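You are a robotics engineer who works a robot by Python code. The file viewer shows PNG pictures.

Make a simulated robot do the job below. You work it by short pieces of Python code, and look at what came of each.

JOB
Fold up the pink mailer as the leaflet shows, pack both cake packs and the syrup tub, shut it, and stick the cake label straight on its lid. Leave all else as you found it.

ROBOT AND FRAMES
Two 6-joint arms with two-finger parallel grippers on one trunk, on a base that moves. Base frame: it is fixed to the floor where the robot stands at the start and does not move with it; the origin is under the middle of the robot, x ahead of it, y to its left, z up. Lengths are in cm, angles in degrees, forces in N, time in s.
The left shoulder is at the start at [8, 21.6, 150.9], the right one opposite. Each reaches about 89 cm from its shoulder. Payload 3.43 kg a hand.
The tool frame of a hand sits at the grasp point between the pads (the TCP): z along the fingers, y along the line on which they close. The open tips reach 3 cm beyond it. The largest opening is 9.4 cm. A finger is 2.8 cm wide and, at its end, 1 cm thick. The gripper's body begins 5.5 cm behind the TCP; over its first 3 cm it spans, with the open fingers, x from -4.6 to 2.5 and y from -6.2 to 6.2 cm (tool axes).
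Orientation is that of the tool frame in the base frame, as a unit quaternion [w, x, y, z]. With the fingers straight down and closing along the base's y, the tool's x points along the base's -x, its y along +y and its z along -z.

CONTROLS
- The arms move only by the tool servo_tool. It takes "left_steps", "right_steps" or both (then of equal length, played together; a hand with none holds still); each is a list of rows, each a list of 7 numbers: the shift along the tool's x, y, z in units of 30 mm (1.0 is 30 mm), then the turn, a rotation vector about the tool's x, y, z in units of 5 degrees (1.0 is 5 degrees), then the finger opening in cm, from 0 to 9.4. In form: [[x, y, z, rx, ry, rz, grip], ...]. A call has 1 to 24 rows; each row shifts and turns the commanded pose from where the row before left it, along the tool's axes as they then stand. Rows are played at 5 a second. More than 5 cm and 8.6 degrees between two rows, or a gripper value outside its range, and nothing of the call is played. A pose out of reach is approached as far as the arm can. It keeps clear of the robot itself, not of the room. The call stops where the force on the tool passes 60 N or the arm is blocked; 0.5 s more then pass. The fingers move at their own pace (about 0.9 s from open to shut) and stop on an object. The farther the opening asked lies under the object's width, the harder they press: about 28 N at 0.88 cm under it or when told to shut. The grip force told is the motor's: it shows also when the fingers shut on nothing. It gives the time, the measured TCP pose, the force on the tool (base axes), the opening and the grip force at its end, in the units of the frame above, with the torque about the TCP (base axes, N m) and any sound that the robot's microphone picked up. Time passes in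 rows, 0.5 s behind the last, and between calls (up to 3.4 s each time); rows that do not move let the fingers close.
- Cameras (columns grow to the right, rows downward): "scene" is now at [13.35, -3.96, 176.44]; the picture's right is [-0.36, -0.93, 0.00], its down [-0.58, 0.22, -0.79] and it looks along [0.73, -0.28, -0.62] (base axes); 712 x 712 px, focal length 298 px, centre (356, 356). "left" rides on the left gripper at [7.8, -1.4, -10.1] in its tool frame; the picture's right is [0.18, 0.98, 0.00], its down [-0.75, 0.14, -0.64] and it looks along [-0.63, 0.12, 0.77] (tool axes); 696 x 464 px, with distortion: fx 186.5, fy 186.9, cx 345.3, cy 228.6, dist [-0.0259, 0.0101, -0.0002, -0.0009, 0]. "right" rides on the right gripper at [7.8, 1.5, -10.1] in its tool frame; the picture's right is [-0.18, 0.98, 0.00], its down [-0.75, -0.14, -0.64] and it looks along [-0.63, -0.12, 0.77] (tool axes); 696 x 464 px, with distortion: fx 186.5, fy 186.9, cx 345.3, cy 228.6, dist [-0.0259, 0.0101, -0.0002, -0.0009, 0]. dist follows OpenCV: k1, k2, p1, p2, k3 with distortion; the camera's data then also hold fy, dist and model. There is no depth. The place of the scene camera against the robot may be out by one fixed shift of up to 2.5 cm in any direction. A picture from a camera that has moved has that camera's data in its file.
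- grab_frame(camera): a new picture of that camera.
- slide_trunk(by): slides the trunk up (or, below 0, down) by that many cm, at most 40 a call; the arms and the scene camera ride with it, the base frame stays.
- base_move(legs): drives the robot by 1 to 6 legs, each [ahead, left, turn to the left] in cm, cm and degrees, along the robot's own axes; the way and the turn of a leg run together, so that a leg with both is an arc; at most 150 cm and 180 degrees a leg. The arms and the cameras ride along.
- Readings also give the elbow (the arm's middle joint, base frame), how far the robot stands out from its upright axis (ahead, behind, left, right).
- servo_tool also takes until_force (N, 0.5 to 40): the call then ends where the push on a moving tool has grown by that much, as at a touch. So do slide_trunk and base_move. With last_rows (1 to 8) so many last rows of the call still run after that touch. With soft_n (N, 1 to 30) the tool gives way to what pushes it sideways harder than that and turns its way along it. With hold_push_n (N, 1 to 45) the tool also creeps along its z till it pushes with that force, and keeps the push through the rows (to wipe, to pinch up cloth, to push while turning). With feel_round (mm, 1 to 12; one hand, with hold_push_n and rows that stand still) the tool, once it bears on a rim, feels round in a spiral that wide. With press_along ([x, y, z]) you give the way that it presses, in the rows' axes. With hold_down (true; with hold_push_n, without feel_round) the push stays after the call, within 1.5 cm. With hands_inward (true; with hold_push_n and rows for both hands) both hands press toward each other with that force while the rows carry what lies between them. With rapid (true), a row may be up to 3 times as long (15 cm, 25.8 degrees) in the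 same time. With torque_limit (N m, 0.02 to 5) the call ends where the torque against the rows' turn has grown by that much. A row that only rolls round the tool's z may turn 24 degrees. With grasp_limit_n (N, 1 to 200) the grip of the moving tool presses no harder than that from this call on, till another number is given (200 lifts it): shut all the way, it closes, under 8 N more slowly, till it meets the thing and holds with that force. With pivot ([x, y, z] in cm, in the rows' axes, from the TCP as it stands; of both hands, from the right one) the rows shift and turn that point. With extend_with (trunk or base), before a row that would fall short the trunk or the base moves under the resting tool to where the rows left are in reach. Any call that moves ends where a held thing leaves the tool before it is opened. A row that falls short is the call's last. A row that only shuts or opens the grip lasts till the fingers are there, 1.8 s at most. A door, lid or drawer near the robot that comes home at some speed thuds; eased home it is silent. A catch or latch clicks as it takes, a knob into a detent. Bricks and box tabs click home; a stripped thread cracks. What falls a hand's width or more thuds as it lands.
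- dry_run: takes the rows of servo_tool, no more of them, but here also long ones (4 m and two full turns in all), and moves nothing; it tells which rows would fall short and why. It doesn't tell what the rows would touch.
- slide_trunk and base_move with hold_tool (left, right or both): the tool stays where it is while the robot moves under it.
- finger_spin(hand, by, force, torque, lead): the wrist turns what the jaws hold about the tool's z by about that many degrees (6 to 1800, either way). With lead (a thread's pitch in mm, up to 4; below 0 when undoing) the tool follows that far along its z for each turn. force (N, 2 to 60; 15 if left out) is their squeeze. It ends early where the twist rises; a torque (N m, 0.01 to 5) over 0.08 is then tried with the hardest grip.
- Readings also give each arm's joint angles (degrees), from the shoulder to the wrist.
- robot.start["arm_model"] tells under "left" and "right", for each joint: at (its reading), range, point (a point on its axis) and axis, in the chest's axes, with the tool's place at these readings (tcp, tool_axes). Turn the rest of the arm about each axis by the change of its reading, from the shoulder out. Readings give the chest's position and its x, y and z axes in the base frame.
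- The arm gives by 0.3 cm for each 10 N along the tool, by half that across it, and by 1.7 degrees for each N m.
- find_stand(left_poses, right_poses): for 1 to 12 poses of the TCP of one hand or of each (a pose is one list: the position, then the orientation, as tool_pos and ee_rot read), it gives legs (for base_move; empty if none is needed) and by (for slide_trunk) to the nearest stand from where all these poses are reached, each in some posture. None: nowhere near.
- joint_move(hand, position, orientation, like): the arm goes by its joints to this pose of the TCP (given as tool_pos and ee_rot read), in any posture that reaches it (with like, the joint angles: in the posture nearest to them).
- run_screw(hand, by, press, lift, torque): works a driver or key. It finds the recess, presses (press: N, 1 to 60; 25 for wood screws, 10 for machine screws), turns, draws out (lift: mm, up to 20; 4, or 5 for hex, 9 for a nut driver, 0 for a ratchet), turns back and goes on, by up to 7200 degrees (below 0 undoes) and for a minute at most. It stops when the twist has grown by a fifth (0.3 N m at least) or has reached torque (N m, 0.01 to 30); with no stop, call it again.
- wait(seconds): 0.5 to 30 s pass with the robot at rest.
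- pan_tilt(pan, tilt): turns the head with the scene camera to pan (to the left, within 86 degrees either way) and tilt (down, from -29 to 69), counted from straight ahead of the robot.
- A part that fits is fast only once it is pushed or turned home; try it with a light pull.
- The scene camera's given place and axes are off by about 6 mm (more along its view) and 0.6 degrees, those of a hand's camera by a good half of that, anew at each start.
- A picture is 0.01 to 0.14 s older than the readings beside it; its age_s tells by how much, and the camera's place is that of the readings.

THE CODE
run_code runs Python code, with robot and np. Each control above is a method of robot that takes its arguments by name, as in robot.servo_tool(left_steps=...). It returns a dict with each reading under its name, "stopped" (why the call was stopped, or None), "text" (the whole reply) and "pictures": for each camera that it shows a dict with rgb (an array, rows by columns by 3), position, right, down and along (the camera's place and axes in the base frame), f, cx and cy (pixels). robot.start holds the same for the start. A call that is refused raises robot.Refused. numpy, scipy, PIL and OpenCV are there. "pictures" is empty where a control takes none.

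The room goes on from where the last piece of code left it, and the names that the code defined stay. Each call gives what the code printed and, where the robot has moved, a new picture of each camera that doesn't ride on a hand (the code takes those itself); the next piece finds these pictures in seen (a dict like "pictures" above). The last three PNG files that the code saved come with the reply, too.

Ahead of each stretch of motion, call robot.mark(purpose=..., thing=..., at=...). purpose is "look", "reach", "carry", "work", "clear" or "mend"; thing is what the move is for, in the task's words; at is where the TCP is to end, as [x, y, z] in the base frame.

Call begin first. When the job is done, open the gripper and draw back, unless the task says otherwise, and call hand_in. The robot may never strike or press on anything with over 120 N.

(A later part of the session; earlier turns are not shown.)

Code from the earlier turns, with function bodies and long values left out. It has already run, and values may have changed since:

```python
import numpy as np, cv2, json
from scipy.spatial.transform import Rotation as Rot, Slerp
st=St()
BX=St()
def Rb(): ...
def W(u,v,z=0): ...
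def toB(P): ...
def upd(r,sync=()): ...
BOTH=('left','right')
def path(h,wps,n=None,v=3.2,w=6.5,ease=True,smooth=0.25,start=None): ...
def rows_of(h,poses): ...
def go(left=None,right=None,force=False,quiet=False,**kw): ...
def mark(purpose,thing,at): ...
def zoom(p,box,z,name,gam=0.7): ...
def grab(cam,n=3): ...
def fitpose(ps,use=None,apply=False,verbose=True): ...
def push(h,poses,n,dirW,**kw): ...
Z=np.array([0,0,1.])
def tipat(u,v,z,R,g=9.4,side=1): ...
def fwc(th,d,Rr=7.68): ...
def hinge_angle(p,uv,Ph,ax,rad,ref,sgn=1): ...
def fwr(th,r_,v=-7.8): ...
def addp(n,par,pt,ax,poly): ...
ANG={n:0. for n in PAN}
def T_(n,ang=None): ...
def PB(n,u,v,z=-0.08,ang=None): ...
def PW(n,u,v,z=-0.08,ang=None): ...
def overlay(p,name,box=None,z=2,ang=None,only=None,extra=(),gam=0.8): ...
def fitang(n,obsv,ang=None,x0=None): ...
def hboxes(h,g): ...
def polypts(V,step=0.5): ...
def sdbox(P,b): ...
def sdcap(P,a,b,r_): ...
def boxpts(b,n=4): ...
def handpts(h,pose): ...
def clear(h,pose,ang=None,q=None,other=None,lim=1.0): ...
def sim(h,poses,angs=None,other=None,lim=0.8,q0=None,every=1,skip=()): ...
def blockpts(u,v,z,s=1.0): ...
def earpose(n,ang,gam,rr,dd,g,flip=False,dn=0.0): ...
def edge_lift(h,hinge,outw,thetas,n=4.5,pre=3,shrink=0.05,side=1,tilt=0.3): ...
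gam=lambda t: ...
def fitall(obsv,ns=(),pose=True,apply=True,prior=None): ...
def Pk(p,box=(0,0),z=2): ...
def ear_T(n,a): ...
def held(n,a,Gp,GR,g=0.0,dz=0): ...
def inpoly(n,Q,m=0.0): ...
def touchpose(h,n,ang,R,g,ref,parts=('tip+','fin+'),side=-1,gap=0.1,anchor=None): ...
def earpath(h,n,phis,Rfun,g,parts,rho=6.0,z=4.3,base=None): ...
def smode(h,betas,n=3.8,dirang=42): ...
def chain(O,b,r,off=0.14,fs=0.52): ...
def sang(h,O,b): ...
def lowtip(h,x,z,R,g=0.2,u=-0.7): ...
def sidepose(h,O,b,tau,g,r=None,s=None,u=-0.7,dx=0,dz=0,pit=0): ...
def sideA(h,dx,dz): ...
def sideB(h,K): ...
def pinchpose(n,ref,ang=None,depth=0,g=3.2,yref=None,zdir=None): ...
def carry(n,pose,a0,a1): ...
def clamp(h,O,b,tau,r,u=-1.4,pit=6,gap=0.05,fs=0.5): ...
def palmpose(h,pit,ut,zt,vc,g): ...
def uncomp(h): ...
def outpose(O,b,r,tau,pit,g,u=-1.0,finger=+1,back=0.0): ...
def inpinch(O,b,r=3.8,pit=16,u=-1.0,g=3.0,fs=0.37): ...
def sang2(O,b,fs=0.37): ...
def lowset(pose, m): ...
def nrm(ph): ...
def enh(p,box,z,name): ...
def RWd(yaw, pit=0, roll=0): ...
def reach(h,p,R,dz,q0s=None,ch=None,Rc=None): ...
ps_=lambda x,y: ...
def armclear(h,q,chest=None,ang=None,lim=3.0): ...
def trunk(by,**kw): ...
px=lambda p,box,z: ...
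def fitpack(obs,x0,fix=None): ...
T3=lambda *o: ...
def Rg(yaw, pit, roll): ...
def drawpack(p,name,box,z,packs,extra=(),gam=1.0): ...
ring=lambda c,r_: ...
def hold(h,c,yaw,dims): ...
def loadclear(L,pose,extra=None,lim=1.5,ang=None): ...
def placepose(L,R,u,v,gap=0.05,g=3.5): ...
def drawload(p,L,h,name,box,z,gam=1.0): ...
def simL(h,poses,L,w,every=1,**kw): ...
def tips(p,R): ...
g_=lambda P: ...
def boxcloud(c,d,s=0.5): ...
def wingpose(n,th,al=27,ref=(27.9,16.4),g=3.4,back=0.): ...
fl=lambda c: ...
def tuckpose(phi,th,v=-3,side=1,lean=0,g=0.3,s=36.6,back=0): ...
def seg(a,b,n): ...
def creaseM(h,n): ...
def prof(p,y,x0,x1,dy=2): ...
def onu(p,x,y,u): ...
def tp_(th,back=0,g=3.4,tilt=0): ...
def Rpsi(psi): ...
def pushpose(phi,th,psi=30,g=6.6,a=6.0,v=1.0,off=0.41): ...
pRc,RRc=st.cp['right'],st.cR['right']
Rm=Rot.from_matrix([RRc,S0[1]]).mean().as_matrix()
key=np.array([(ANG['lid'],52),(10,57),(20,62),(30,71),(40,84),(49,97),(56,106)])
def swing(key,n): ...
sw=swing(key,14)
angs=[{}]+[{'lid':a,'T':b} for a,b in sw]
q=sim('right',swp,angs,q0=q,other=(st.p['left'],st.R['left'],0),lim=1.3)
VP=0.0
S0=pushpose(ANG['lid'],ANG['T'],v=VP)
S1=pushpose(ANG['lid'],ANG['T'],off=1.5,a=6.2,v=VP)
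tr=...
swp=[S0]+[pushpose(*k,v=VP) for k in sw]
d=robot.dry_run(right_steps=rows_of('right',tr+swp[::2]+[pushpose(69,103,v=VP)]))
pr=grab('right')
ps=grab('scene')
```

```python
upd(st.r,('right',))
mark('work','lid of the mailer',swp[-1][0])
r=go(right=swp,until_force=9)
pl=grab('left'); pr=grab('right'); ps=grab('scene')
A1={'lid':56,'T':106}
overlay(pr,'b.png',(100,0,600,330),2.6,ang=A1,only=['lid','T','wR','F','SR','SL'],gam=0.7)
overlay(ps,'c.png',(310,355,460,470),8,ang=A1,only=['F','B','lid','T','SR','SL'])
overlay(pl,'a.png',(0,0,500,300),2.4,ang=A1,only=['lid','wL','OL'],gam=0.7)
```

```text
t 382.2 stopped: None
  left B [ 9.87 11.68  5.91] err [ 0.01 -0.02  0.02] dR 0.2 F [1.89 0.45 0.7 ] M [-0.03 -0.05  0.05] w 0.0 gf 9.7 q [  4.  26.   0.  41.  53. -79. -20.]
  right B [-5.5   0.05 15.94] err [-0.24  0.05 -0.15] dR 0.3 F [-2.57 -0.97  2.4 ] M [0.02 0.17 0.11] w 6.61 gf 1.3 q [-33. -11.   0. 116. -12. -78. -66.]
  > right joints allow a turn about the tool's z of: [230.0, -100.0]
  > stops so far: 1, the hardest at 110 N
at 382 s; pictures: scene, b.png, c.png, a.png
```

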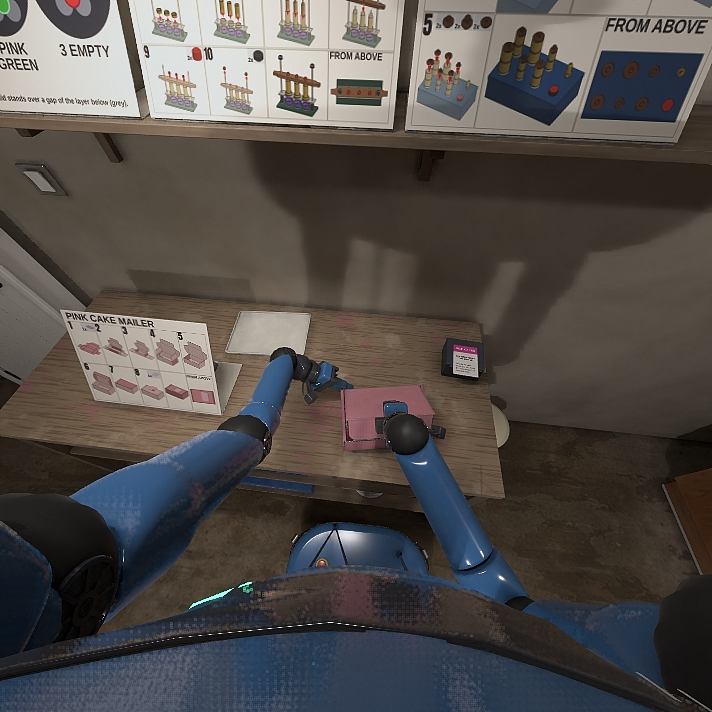

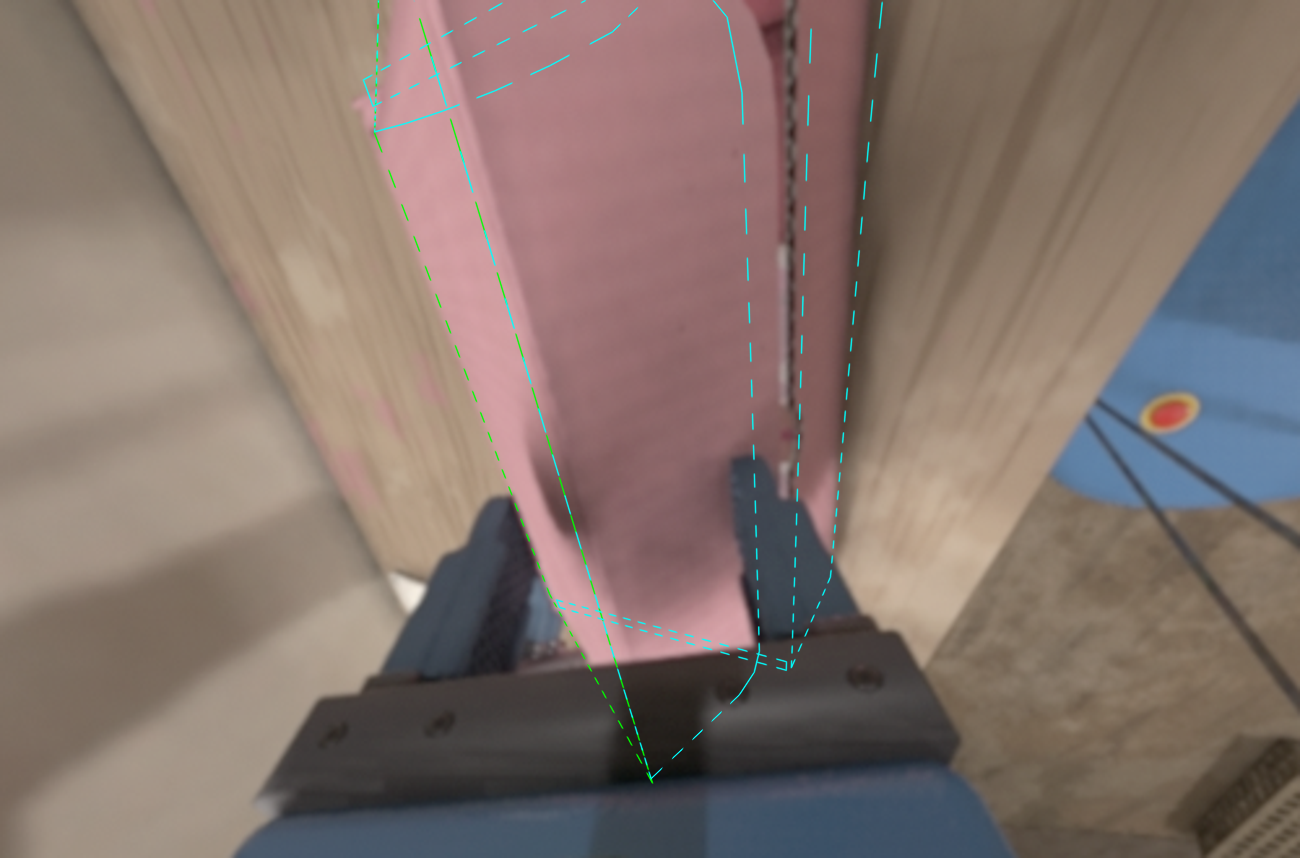

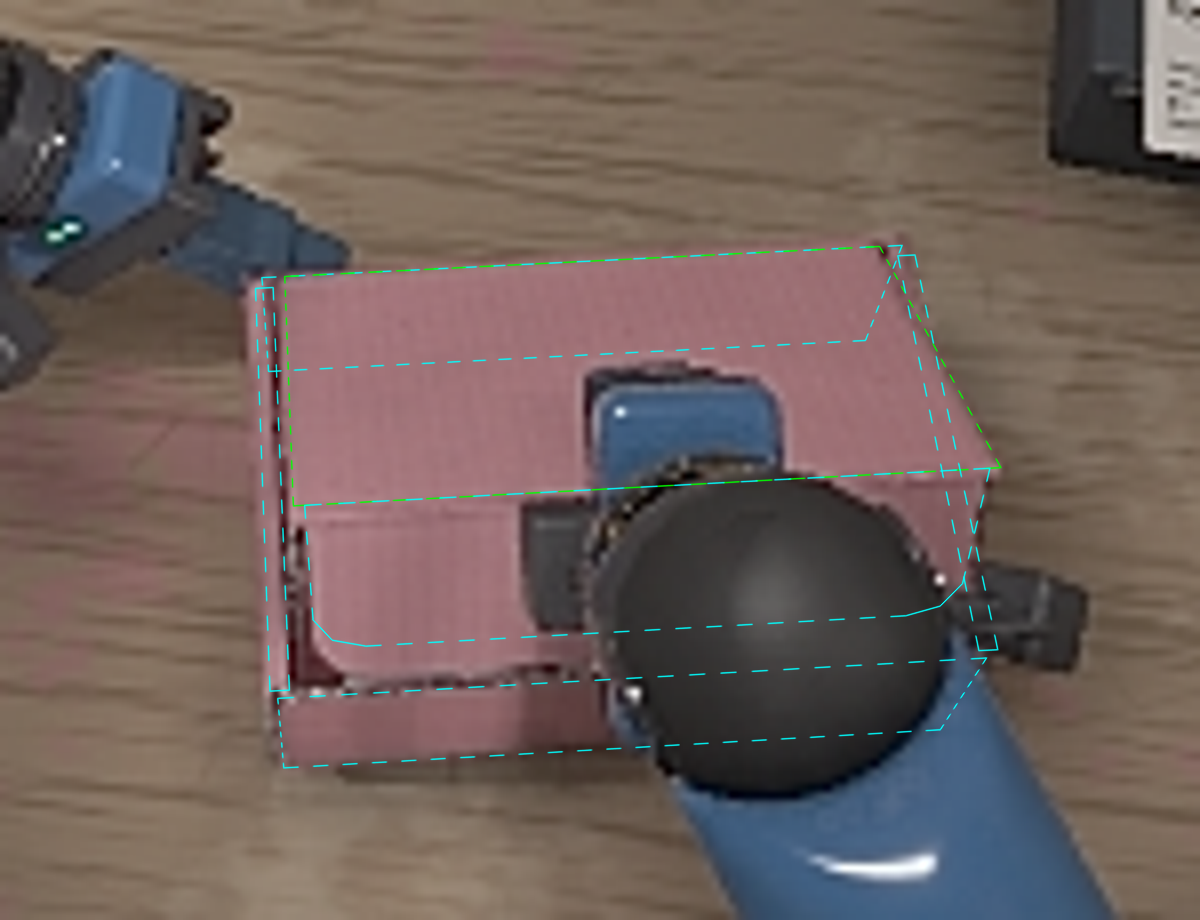

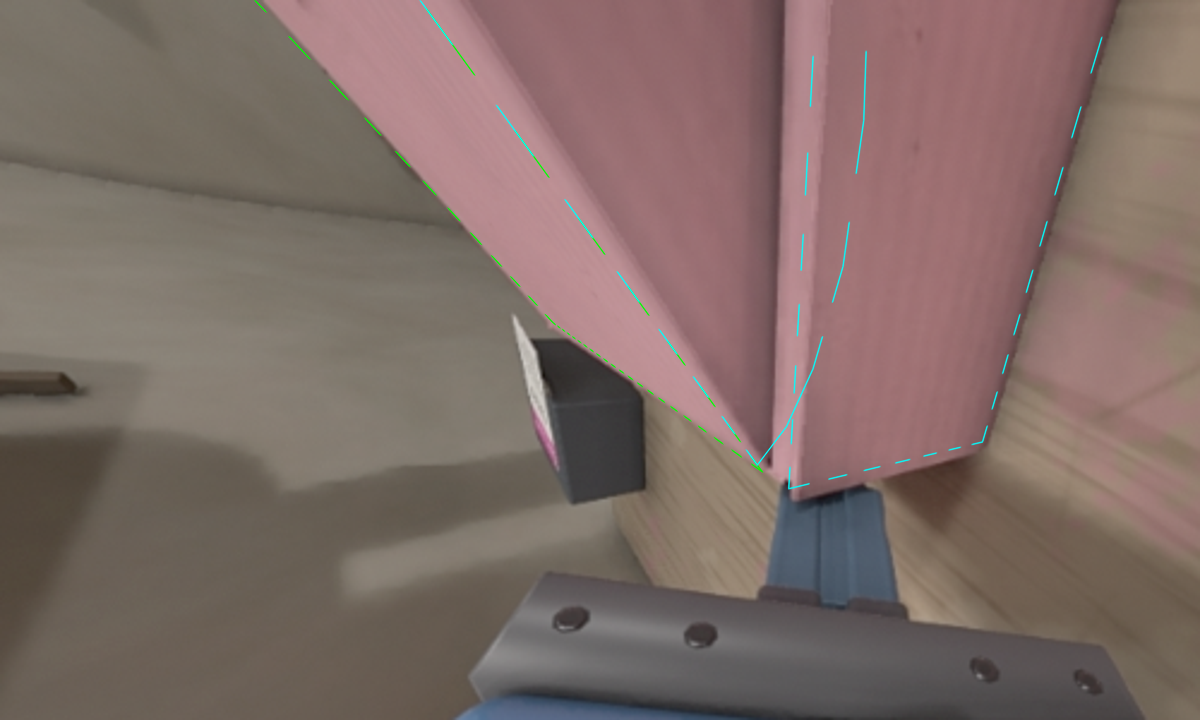

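```python
zoom(pr,(230,0,450,200),5.5,'b.png',0.7); zoom(ps,(335,405,395,460),18,'c.png',0.8)
print(prof(pr,40,388,412,1)); print(prof(pr,120,392,412,1)); print(prof(pr,40,268,292,0)); print(prof(pr,120,292,314,0))
```

```text
388:128/81 389:127/82 390:127/81 391:127/80 392:127/81 393:127/82 394:128/82 395:128/82 396:127/81 397:120/75 398:105/60 399:92/48 400:87/46 401:83/51 402:73/51 403:58/44 404:59/47 405:75/58 406:89/63 407:97/63 408:101/62 409:102/62 410:103/62 411:103/62
392:115/72 393:114/72 394:114/72 395:114/73 396:114/72 397:114/73 398:115/75 399:118/82 400:122/90 401:115/88 402:91/71 403:59/44 404:51/35 405:68/46 406:84/55 407:92/58 408:94/58 409:96/58 410:96/58 411:98/60
268:189/126 269:190/126 270:189/126 271:188/126 272:187/126 273:185/123 274:180/119 275:178/117 276:182/121 277:182/122 278:173/116 279:161/106 280:150/97 281:143/92 282:142/92 283:143/93 284:142/92 285:143/93 286:144/93 287:145/94 288:147/96 289:148/96 290:148/96 291:150/97
292:193/130 293:194/130 294:192/129 295:193/129 296:193/129 297:192/129 298:187/126 299:180/120 300:178/119 301:175/118 302:163/109 303:150/99 304:142/93 305:139/91 306:137/90 307:138/91 308:138/91 309:137/90 310:137/90 311:138/90 312:137/89 313:136/89
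at 382 s; pictures: b.png, c.png
```

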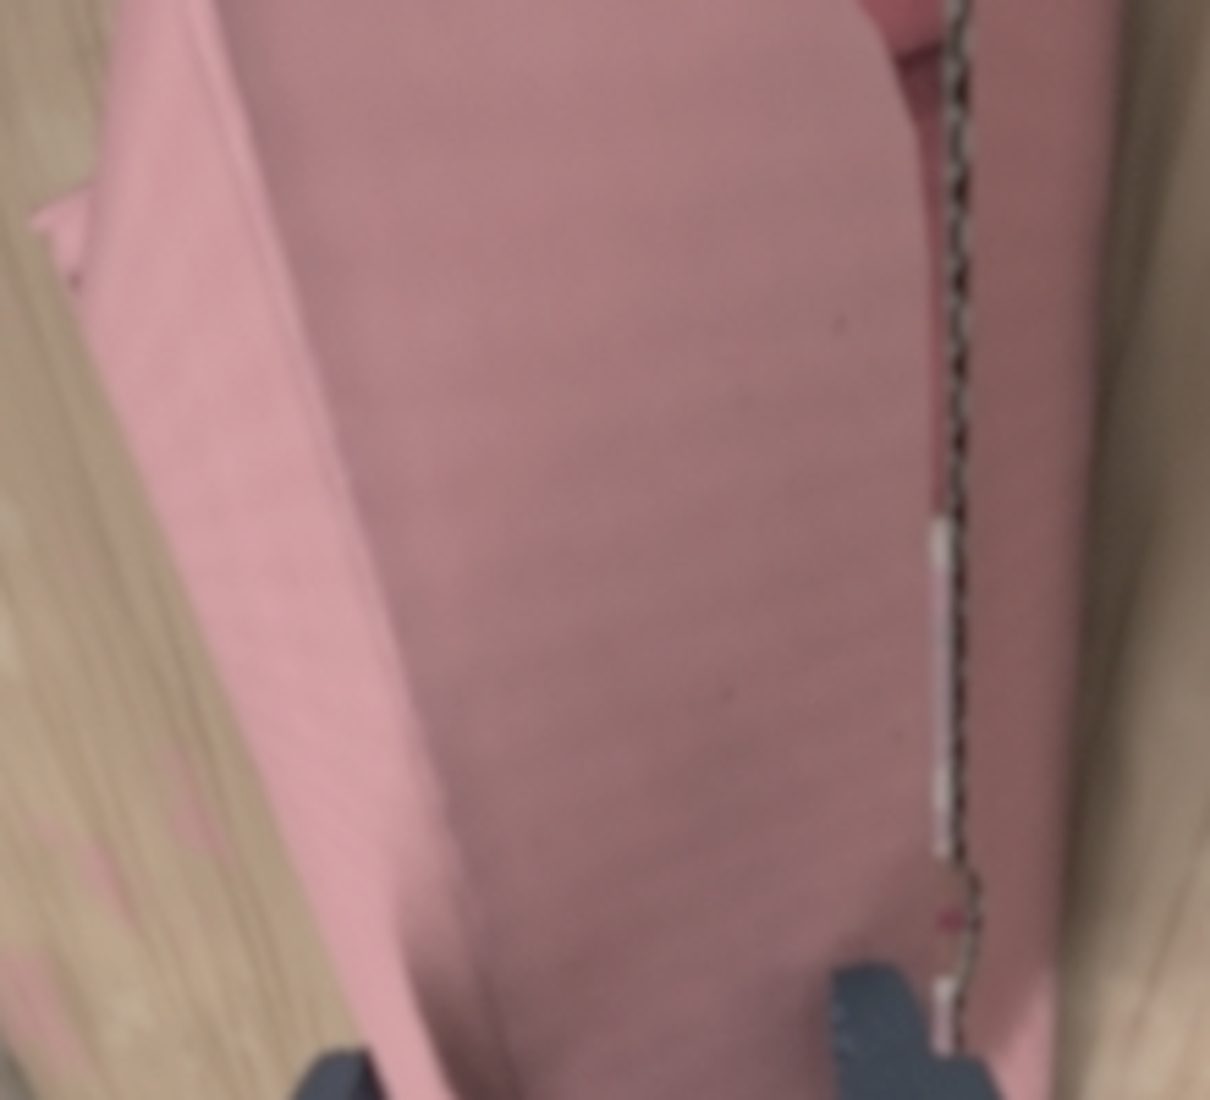

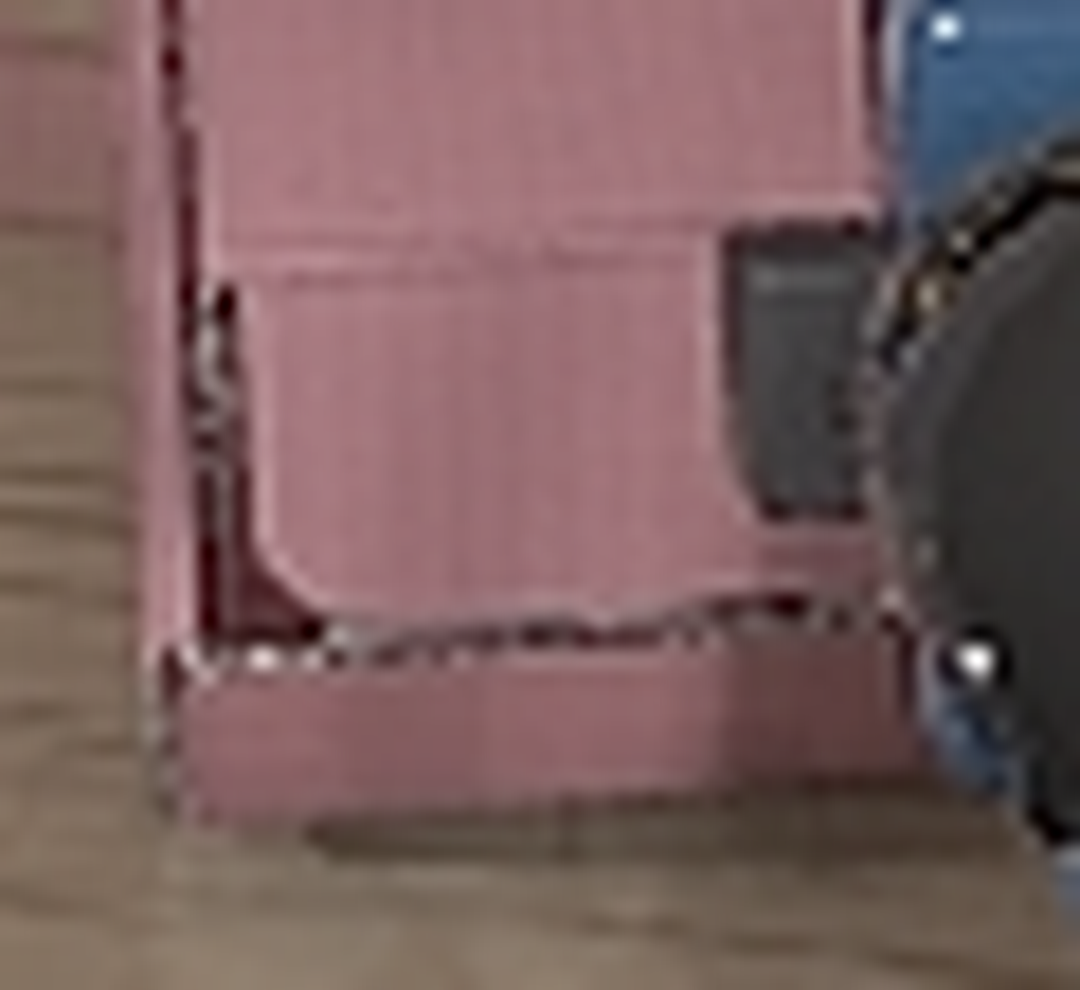

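```python
Rz=Pk(pr,(230,0),5.5); R1=Pk(pr,(-.5,-.5),1); R1=lambda x,y,n,g:(pr,(x+.5,y+.5),n,g); Sz=Pk(ps,(335,405),18); Lz=Pk(pl,(0,0),2.4)
E=lambda s,z:((s,-5,z),(s,5,z))
obs=[R1(398.2,40,'T',E(38.1,-.3)),R1(398.7,120,'T',E(38.1,-.3)),R1(403.4,40,'F',E(-15.6,-.15)),R1(403.7,120,'F',E(-15.6,-.15)),
 R1(275,40,'lid',E(31,-.3)),R1(299.3,120,'lid',E(31,-.3)),R1(279.2,40,'T',E(31,-.3)),R1(302.5,120,'T',E(31,-.3)),
 Rz(1108,200,'F',E(-7.7,-.3)),Rz(1083,600,'F',E(-7.7,-.3)),Rz(110,370,'lid',E(15.7,-.3)),Rz(330,950,'lid',E(15.7,-.3)),
 Sz(400,622,'T',E(38.1,-.3)),Sz(800,592,'T',E(38.1,-.3)),Sz(260,655,'F',E(-15.6,-.15)),Sz(330,238,'lid',E(31,-.3)),Sz(330,278,'T',E(31,-.3)),Sz(400,815,'F',E(-7.7,-.3)),
 Lz(268,0,'lid',((20,-11.2,-.3),(28,-11.2,-.3))),Lz(550,322,'lid',((20,-11.2,-.3),(28,-11.2,-.3))),Lz(465,0,'wL',((20,11.15,-.3),(28,11.15,-.3))),
 Lz(800,499,'OL',((8.05,14,-.3),(8.05,18,-.3))),Lz(980,452,'OL',((8.05,14,-.3),(8.05,18,-.3))),Lz(1100,60,'OL',((-5,12.1,-.3),(5,12.1,-.3))),Lz(990,430,'OL',((-5,12.1,-.3),(5,12.1,-.3))),Lz(826,100,'OL',((-5,20.05,-.3),(5,20.05,-.3)))]
ANG.update(lid=57.,T=98.)
fitall(obs,['lid','T','F'],prior={'F':1.5})
H=PB('lid',15.7,0); tipo=PB('T',38.1,0,-0.3); wi=PB('F',-15.6,0,0)
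print('hinge',H,'tip',tipo,np.linalg.norm(tipo-H),'wall inner top',wi,np.linalg.norm(wi-H))
Rp_,tp=ear_T('T',{}); P,R=st.p['right'],st.R['right']
print('near edge in tuck frame',(P+R@[0,3.3,3]-tp)@Rp_)
Rp_,tp=ear_T('lid',{}); print('far edge in lid frame',(P+R@[0,-3.3,3]-tp)@Rp_)
```

```text
pose [ 0.32 -0.11  0.86] {'lid': 58.6, 'T': 98.6, 'F': 90.7} res [-0.1  0.1  0.1 -0.1 -0.2 -0.3  0.9  1.   1.   0.8 -3.3 -2.6 -0.   0.
  0.1  0.6 -0.4  0.3  1.8  2.3  1.2  0.1 -0.   0.3  1.  -1.6]
hinge [7.96 0.   7.77] tip [-8.03  0.    9.51] 16.080962654465417 wall inner top [-7.67  0.    7.67] 15.624876523203255
near edge in tuck frame [35.76  0.25 -0.41]
far edge in lid frame [27.51  0.18 -1.15]
at 382 s; pictures: none, as the robot has not moved
```

```python
aC=35.76
def Qc(phi,th): return PW('T',aC,0.2,-0.41,{'lid':phi,'T':th})
base=(st.cp['right'].copy(),st.cR['right'].copy()); Q0=Qc(ANG['lid'],ANG['T'])
ks=[(58.6,103),(59.3,107),(60.5,108.5)]
mv=[(base[0]+Qc(*k)-Q0,base[1],6.6) for k in ks]
print([toB(m[0]).round(2) for m in mv],PB('T',38.1,0,-0.3,{'lid':60.5,'T':108.5}))
r=go(right=mv,until_force=8)
pl=grab('left'); pr=grab('right'); ps=grab('scene')
zoom(pr,(230,0,450,200),5.5,'b.png',0.7); zoom(ps,(335,405,395,460),18,'c.png',0.8)
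print(prof(pr,40,380,414,1)); print(prof(pr,120,386,414,1)); print(prof(pr,40,268,292,0)); print(prof(pr,120,292,314,0))
overlay(pl,'a.png',(0,0,500,300),2.4,ang={'lid':60.5},only=['lid','wL','OL'],gam=0.7)
```

```text
[array([-5.26,  0.19, 15.93]), array([-4.99,  0.19, 15.63]), array([-4.94,  0.19, 15.29])] [-6.92  0.    8.58]
t 383.2 stopped: None
  left B [ 9.76 11.67  5.91] err [0.04 0.   0.02] dR 0.2 F [ 2.81 -0.86  0.3 ] M [-0.01 -0.01  0.07] w 0.0 gf 10.4 q [  4.  26.   0.  41.  53. -79. -20.]
  right B [-5.11  0.25 15.21] err [-0.17  0.06 -0.08] dR 0.3 F [-3.3  -0.04  2.8 ] M [0.02 0.17 0.08] w 6.61 gf 0.8 q [-32. -11.   0. 114. -12. -76. -66.]
  > right joints allow a turn about the tool's z of: [230.0, -100.0]
  > stops so far: 1, the hardest at 110 N
380:122/78 381:118/74 382:109/64 383:96/50 384:89/42 385:89/42 386:89/42 387:87/40 388:86/39 389:86/39 390:86/40 391:87/40 392:88/41 393:88/41 394:88/42 395:89/45 396:94/56 397:106/78 398:108/89 399:93/80 400:105/92 401:134/117 402:139/115 403:122/89 404:108/70 405:106/64 406:107/64 407:107/64 408:107/64 409:106/63 410:106/63 411:105/63 412:105/62 413:106/63
386:109/70 387:109/70 388:115/78 389:126/90 390:131/98 391:128/100 392:123/98 393:119/97 394:116/97 395:117/98 396:118/98 397:119/97 398:119/97 399:121/98 400:124/104 401:120/104 402:98/86 403:89/76 404:100/82 405:105/79 406:102/68 407:101/63 408:101/62 409:102/62 410:103/63 411:104/63 412:104/64 413:104/64
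268:173/116 269:151/100 270:134/86 271:127/81 272:127/82 273:127/82 274:129/84 275:129/84 276:131/84 277:133/86 278:134/87 279:135/87 280:135/87 281:136/87 282:136/87 283:138/89 284:137/87 285:138/88 286:139/88 287:140/89 288:139/88 289:139/88 290:138/87 291:137/87
292:187/126 293:185/125 294:181/122 295:168/113 296:150/98 297:139/90 298:133/86 299:132/86 300:130/85 301:129/84 302:129/84 303:128/83 304:129/83 305:131/84 306:131/84 307:132/86 308:131/85 309:130/84 310:128/83 311:128/82 312:128/82 313:128/82
at 383 s; pictures: scene, b.png, c.png, a.png
```

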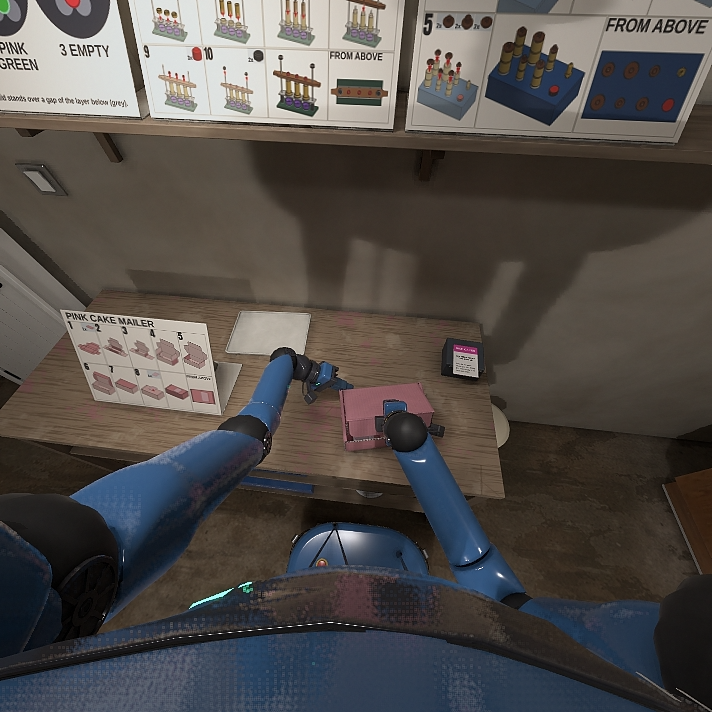

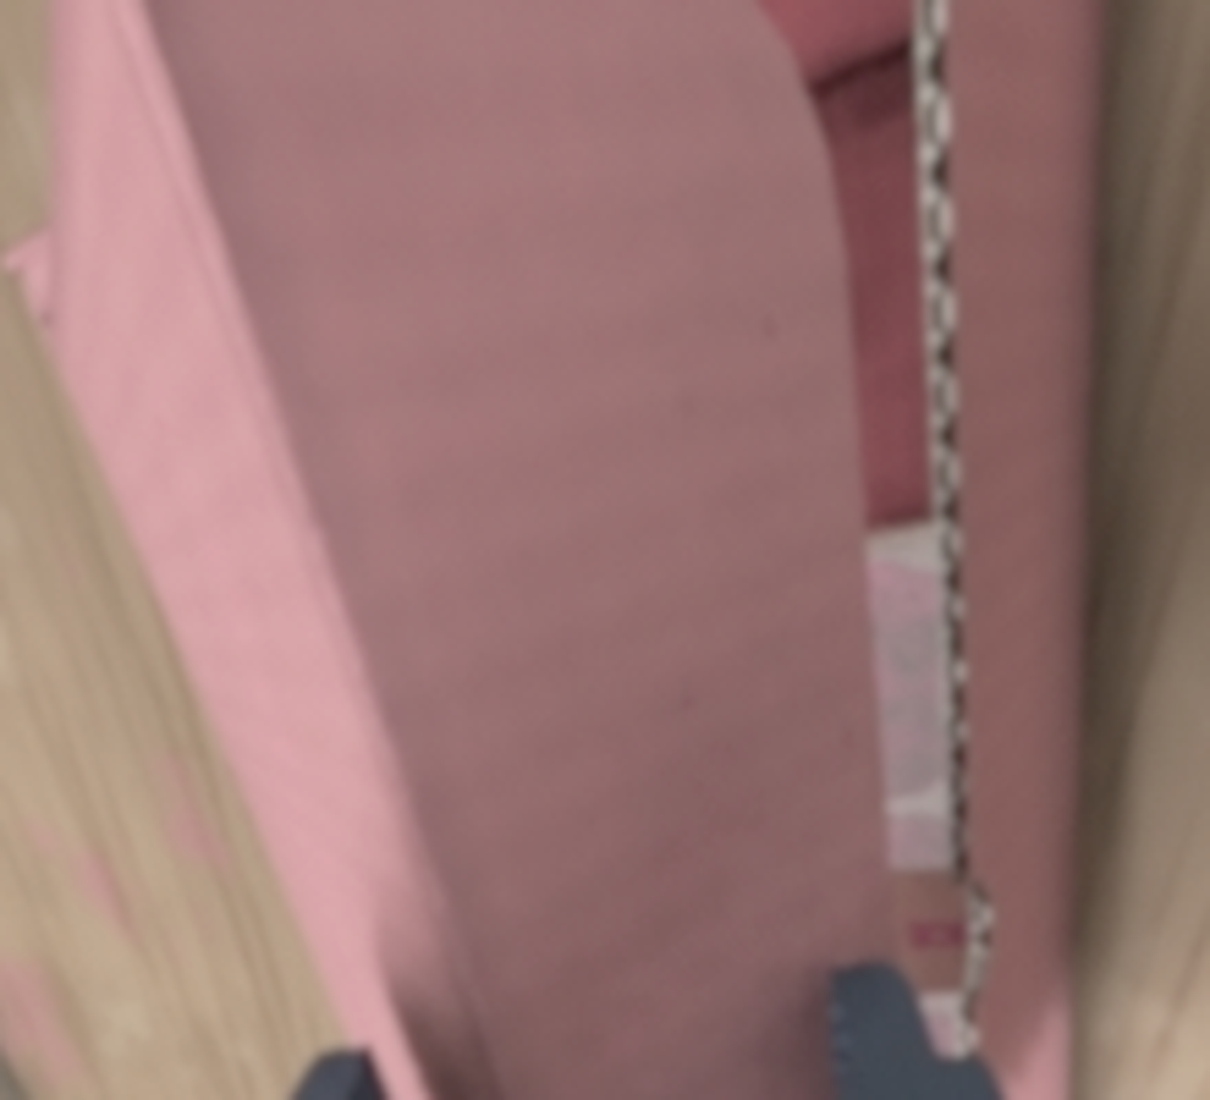

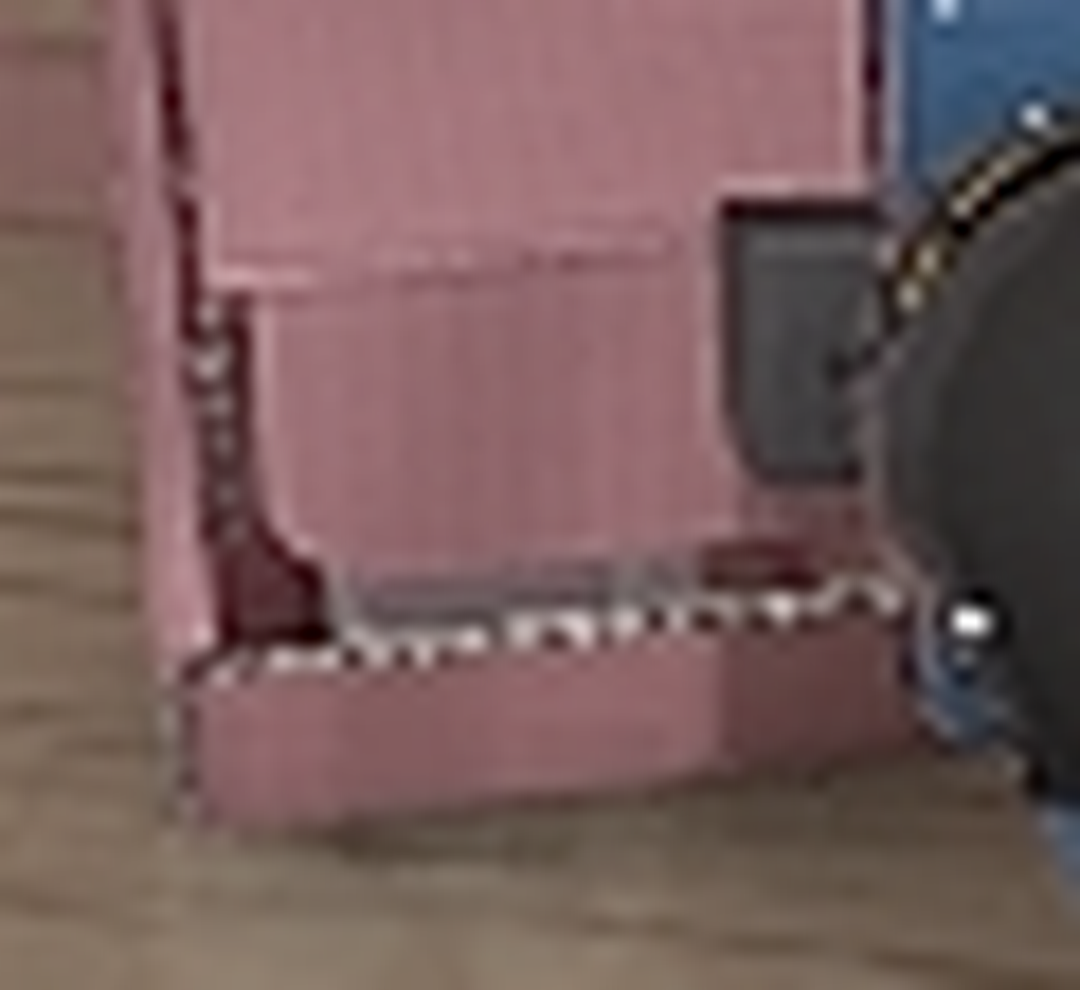

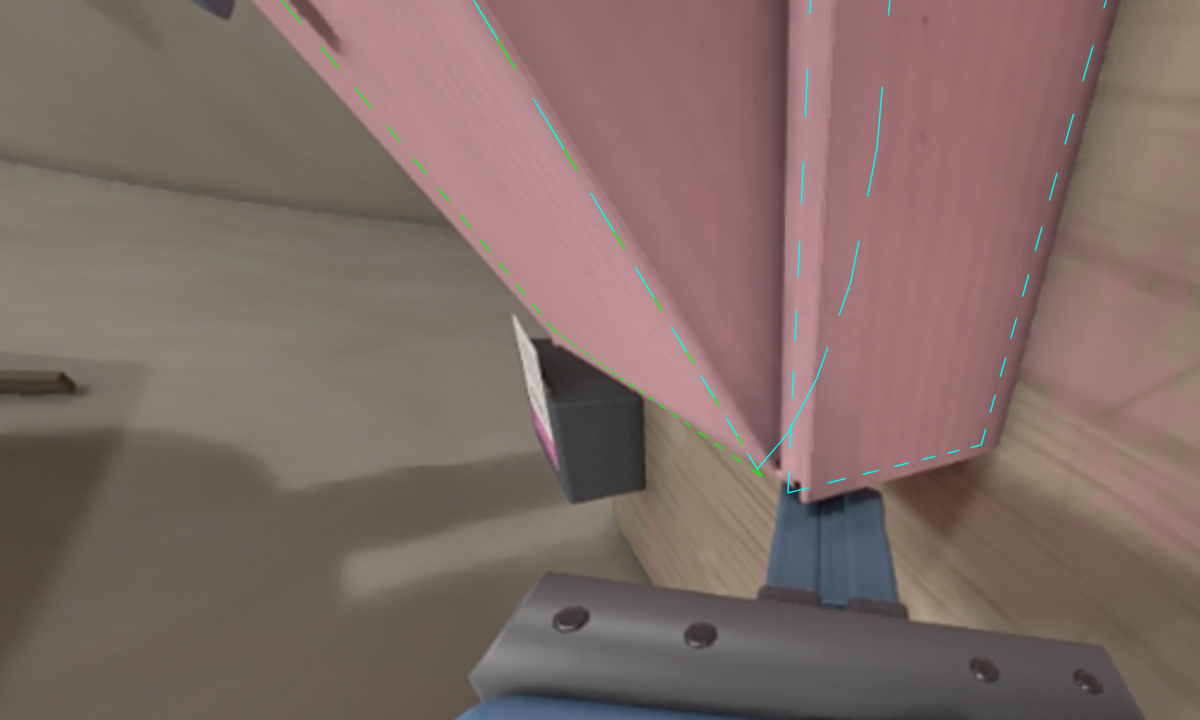

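```python
Rz=Pk(pr,(230,0),5.5); R1=lambda x,y,n,g:(pr,(x+.5,y+.5),n,g); Sz=Pk(ps,(335,405),18); Lz=Pk(pl,(0,0),2.4)
obs=[R1(382.4,40,'T',E(38.1,-.3)),R1(388.2,120,'T',E(38.1,-.3)),R1(400,40,'F',E(-15.6,-.15)),R1(403,120,'F',E(-15.6,-.15)),
 R1(269,40,'T',E(31,-.3)),R1(295.6,120,'T',E(31,-.3)),Rz(172,150,'lid',E(31,-.3)),
 Rz(1093,200,'F',E(-7.55,-.3)),Rz(1078,600,'F',E(-7.55,-.3)),Rz(75,380,'lid',E(15.7,-.3)),Rz(318,950,'lid',E(15.7,-.3)),
 Sz(400,578,'T',E(38.1,-.3)),Sz(760,542,'T',E(38.1,-.3)),Sz(280,658,'F',E(-15.6,-.15)),Sz(780,608,'F',E(-15.6,-.15)),Sz(330,250,'lid',E(31,-.3)),Sz(330,290,'T',E(31,-.3)),
 Lz(250,0,'lid',((20,-11.2,-.3),(28,-11.2,-.3))),Lz(553,340,'lid',((20,-11.2,-.3),(28,-11.2,-.3))),Lz(482,0,'wL',((20,11.15,-.3),(28,11.15,-.3))),
 Lz(808,501,'OL',((8.05,14,-.3),(8.05,18,-.3))),Lz(992,453,'OL',((8.05,14,-.3),(8.05,18,-.3))),Lz(1106,60,'OL',((-5,12.1,-.3),(5,12.1,-.3))),Lz(1002,430,'OL',((-5,12.1,-.3),(5,12.1,-.3))),Lz(831,100,'OL',((-5,20.05,-.3),(5,20.05,-.3)))]
ANG.update(lid=59.,T=105.)
fitall(obs,['lid','T','F'],prior={'F':1.5})
H=PB('lid',15.7,0); tipo=PB('T',38.1,0,-0.3); wi=PB('F',-15.6,0,0)
print('hinge',H,'tip',tipo,np.linalg.norm(tipo-H),'wall inner top',wi,np.linalg.norm(wi-H),BX.A)
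Rp_,tp=ear_T('T',{}); P,R=st.p['right'],st.R['right']
print('near edge in tuck frame',[((P+R@[x,3.3,3]-tp)@Rp_).round(2) for x in (-1.4,1.4)])
Rp_,tp=ear_T('lid',{}); print('far edge in lid frame',[((P+R@[x,-3.3,3]-tp)@Rp_).round(2) for x in (-1.4,1.4)])
```

```text
pose [0.44 0.18 2.79] {'lid': 59.1, 'T': 105.8, 'F': 90.7} res [-0.1  0.4 -0.1  0.2  0.8  1.2 -0.9  1.5  2.2 -3.7 -3.2 -0.  -0.5  0.3
 -0.4  0.6 -0.3  1.4  1.9  0.9  0.3 -0.1 -0.   1.7 -1.1]
hinge [7.96 0.   7.77] tip [-7.22  0.    9.02] 15.223083240836148 wall inner top [-7.67  0.    7.67] 15.629510584025859 2.0159211916446442
near edge in tuck frame [array([36.13,  1.81, -0.44]), array([36.17, -0.99, -0.6 ])]
far edge in lid frame [array([26.81,  1.48, -0.85]), array([26.96, -1.32, -0.77])]
at 383 s; pictures: none, as the robot has not moved
```

```python
aC=36.13
def Qc(phi,th): return PW('T',aC,1.8,-0.44,{'lid':phi,'T':th})
base=(st.cp['right'].copy(),st.cR['right'].copy()); Q0=Qc(ANG['lid'],ANG['T']); dmeas=st.p['right']-st.cp['right']
for k in [(62,106.3),(65,106.3),(67,105.5),(68,105),(69,104.5),(70,104)]:
    P=base[0]+Qc(*k)-Q0
    print(k,PB('T',38.1,0,-0.3,{'lid':k[0],'T':k[1]}).round(2),toB(Qc(*k)).round(2),{a:float(b) for a,b in clear('right',(P+dmeas,base[1],6.6),{'lid':k[0],'T':k[1]},None,None,1.5).items()})
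```

```text
(62, 106.3) [-7.2   0.    8.25] [-6.91  1.8  10.2 ] {'tip-/lid': 0.52, 'tip+/T': 0.34}
(65, 106.3) [-7.21  0.    7.45] [-7.02  1.8   9.42] {'tip+/F': 1.2, 'tip-/lid': 0.31, 'tip+/T': 0.34}
(67, 105.5) [-7.29  0.    6.94] [-7.14  1.8   8.91] {'tip+/F': 0.72, 'tip-/lid': 0.14, 'tip+/T': 0.34}
(68, 105) [-7.33  0.    6.69] [-7.2   1.8   8.66] {'tip+/F': 0.5, 'tip-/lid': 0.06, 'tip+/T': 0.34}
(69, 104.5) [-7.37  0.    6.43] [-7.26  1.8   8.4 ] {'tip+/F': 0.31, 'tip-/lid': 0.01, 'tip+/T': 0.34}
(70, 104) [-7.41  0.    6.17] [-7.31  1.8   8.14] {'tip+/F': 0.11, 'tip-/lid': -0.02, 'tip+/T': 0.34}
at 383 s; pictures: none, as the robot has not moved
```

```python
mv=[(base[0]+Qc(*k)-Q0,base[1],6.6) for k in [(61,106.3),(63.3,106.5),(65.5,106.3),(67.3,105.6)]]
r=go(right=mv,until_force=5)
pl=grab('left'); pr=grab('right'); ps=grab('scene')
A1={'lid':68.3,'T':105}
overlay(pr,'b.png',(230,0,450,200),5.5,ang=A1,only=['lid','T','F'],gam=0.7); zoom(ps,(335,385,445,460),10,'c.png',0.8)
overlay(pl,'a.png',(0,0,500,300),2.4,ang=A1,only=['lid','wL','OL'],gam=0.7)
```

```text
t 384.6 stopped: None
  left B [ 9.86 11.02  5.9 ] err [ 0.03 -0.    0.01] dR 0.2 F [ 3.28 -0.52 -0.1 ] M [ 0.01 -0.04  0.06] w 0.0 gf 10.6 q [  4.  26.   0.  41.  53. -79. -20.]
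  right B [-5.73  0.21 13.21] err [-0.04 -0.06  0.05] dR 0.3 F [-2.1  -0.03  3.  ] M [-0.04 -0.06  0.05] w 6.67 gf 2.0 q [-33. -12.   0. 111. -13. -72. -65.]
  > right joints allow a turn about the tool's z of: [230.0, -100.0]
  > stops so far: 1, the hardest at 110 N
at 385 s; pictures: scene, b.png, c.png, a.png
```

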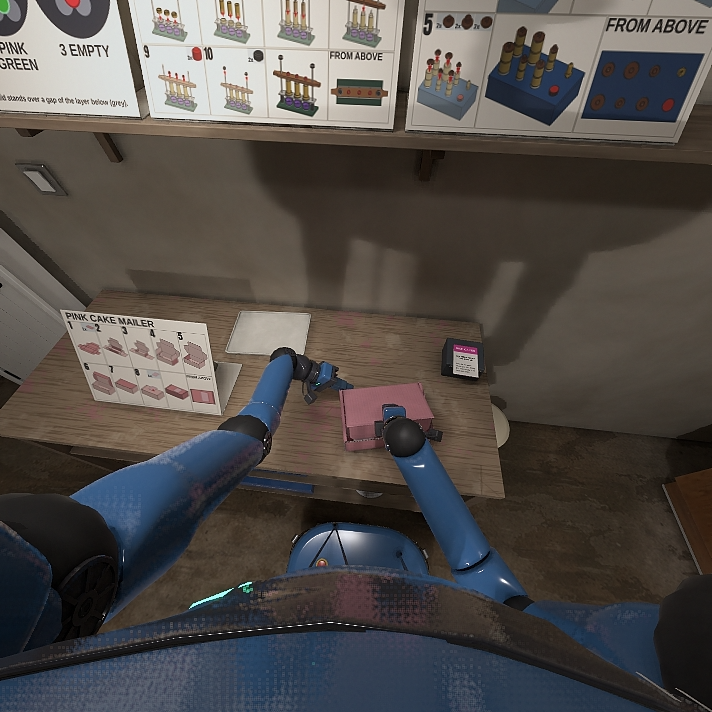

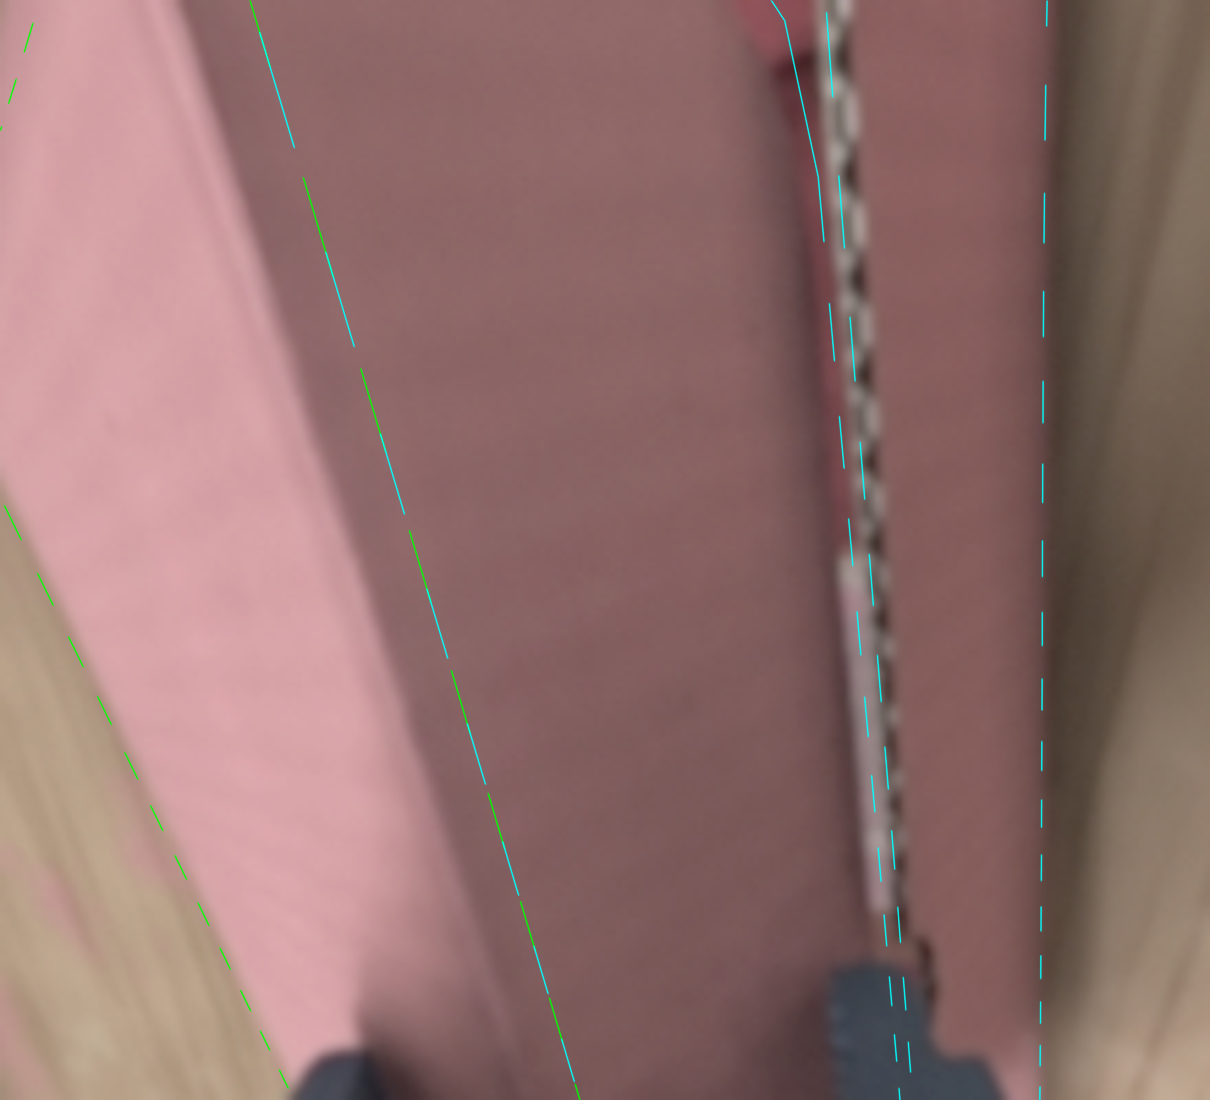

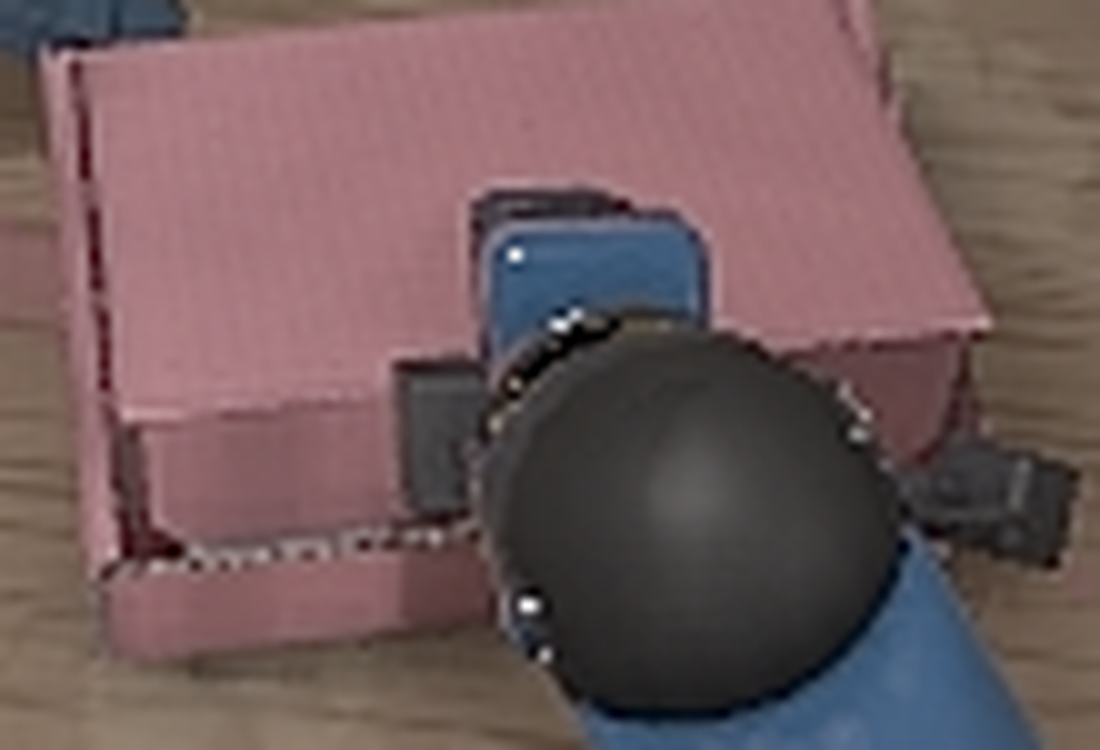

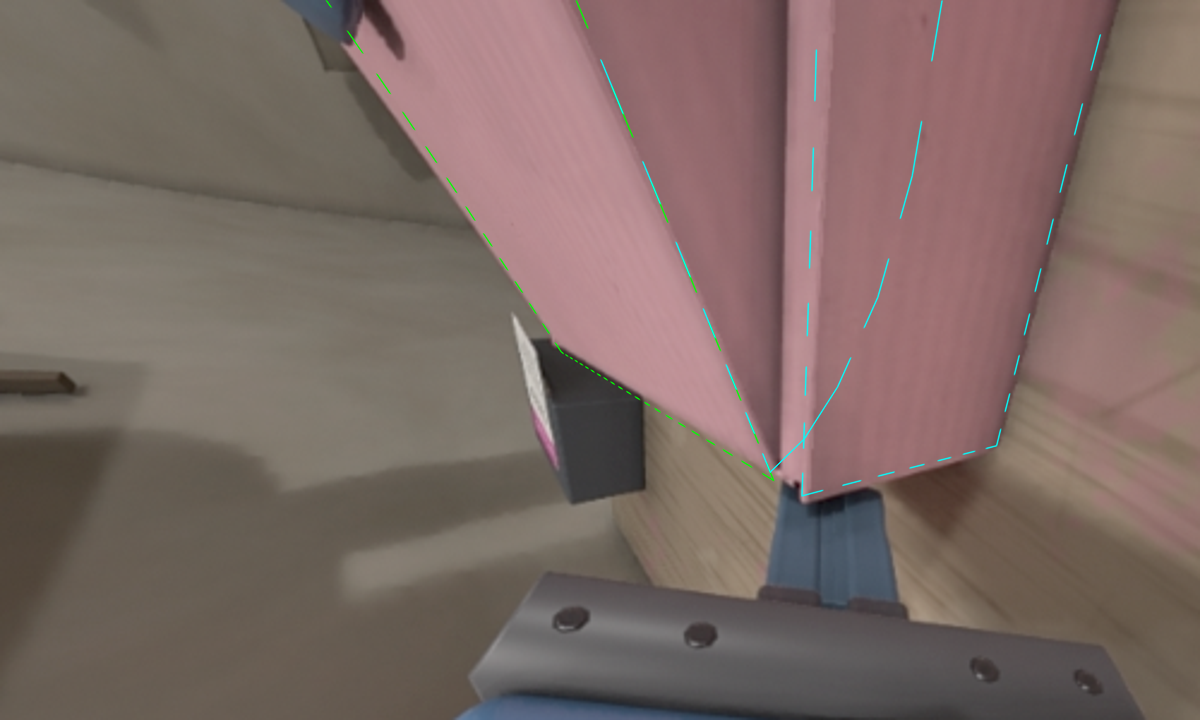

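```python
ANG.update(lid=67.4,T=105.)
Rp_,tp=ear_T('lid',{}); P,R=st.p['right'],st.R['right']
cf=(P+R@[0,-3.3,3]-tp)@Rp_; print(cf)
upd(st.r,('right',))
sl=Slerp([0,1],Rot.from_matrix([st.R['right'],Rpsi(12)]))
def lidpose(phi,f,g=6.6):
    R=sl([f]).as_matrix()[0]; Rp_,tp=ear_T('lid',{'lid':phi}); return (Rp_@cf+tp-R@[0,-g/2,3],R,g)
ks=[(68.3,.2),(70,.5),(73,.8),(77,1),(81,1),(85,1),(88.5,1),(91,1)]
mv=[lidpose(*k) for k in ks]
thw=lambda ph:180-np.degrees(np.arcsin((15.55-15.3*np.sin(np.radians(ph)))/7.1))-ph
q=sim('right',mv,[{'lid':k[0],'T':thw(k[0])} for k in ks],lim=1.5,other=(st.p['left'],st.R['left'],0))
```

```text
[26.05 -0.05 -0.5 ]
0 [-5.7  0.2 13.3] q [-32 -10 111 -10 -77 -68] dq4  {'tip+/F': 1.07, 'tip-/lid': 0.33, 'tip+/T': 0.31}
1 [-5.7  0.1 13.5] q [-30  -7 111  -7 -83 -71] dq6  {'tip-/lid': 0.35, 'tip+/T': 0.65}
2 [-5.8  0.  13.3] q [-29  -5 109  -5 -89 -74] dq5  {'tip-/lid': 0.36, 'tip+/T': 1.03}
3 [-5.9 -0.  12.9] q [-28  -3 107  -3 -92 -75] dq3  {'tip-/lid': 0.37, 'tip+/T': 1.25}
4 [-6.  -0.  12.2] q [-28  -3 106  -3 -91 -75] dq1  {'tip+/F': 1.18, 'tip-/lid': 0.37, 'tip+/T': 1.3}
5 [-6.2 -0.  11.5] q [-28  -4 105  -3 -90 -75] dq1  {'tip+/F': 0.94, 'tip-/lid': 0.37, 'tip+/T': 1.33}
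6 [-6.2 -0.  10.8] q [-28  -4 104  -3 -89 -75] dq1  {'tip+/F': 1.02, 'tip-/lid': 0.37, 'tip+/T': 1.37}
7 [-6.2 -0.  10.4] q [-28  -4 103  -3 -88 -74] dq0  {'tip+/F': 1.03, 'tip-/lid': 0.37, 'tip+/T': 1.41}
at 385 s; pictures: none, as the robot has not moved
```

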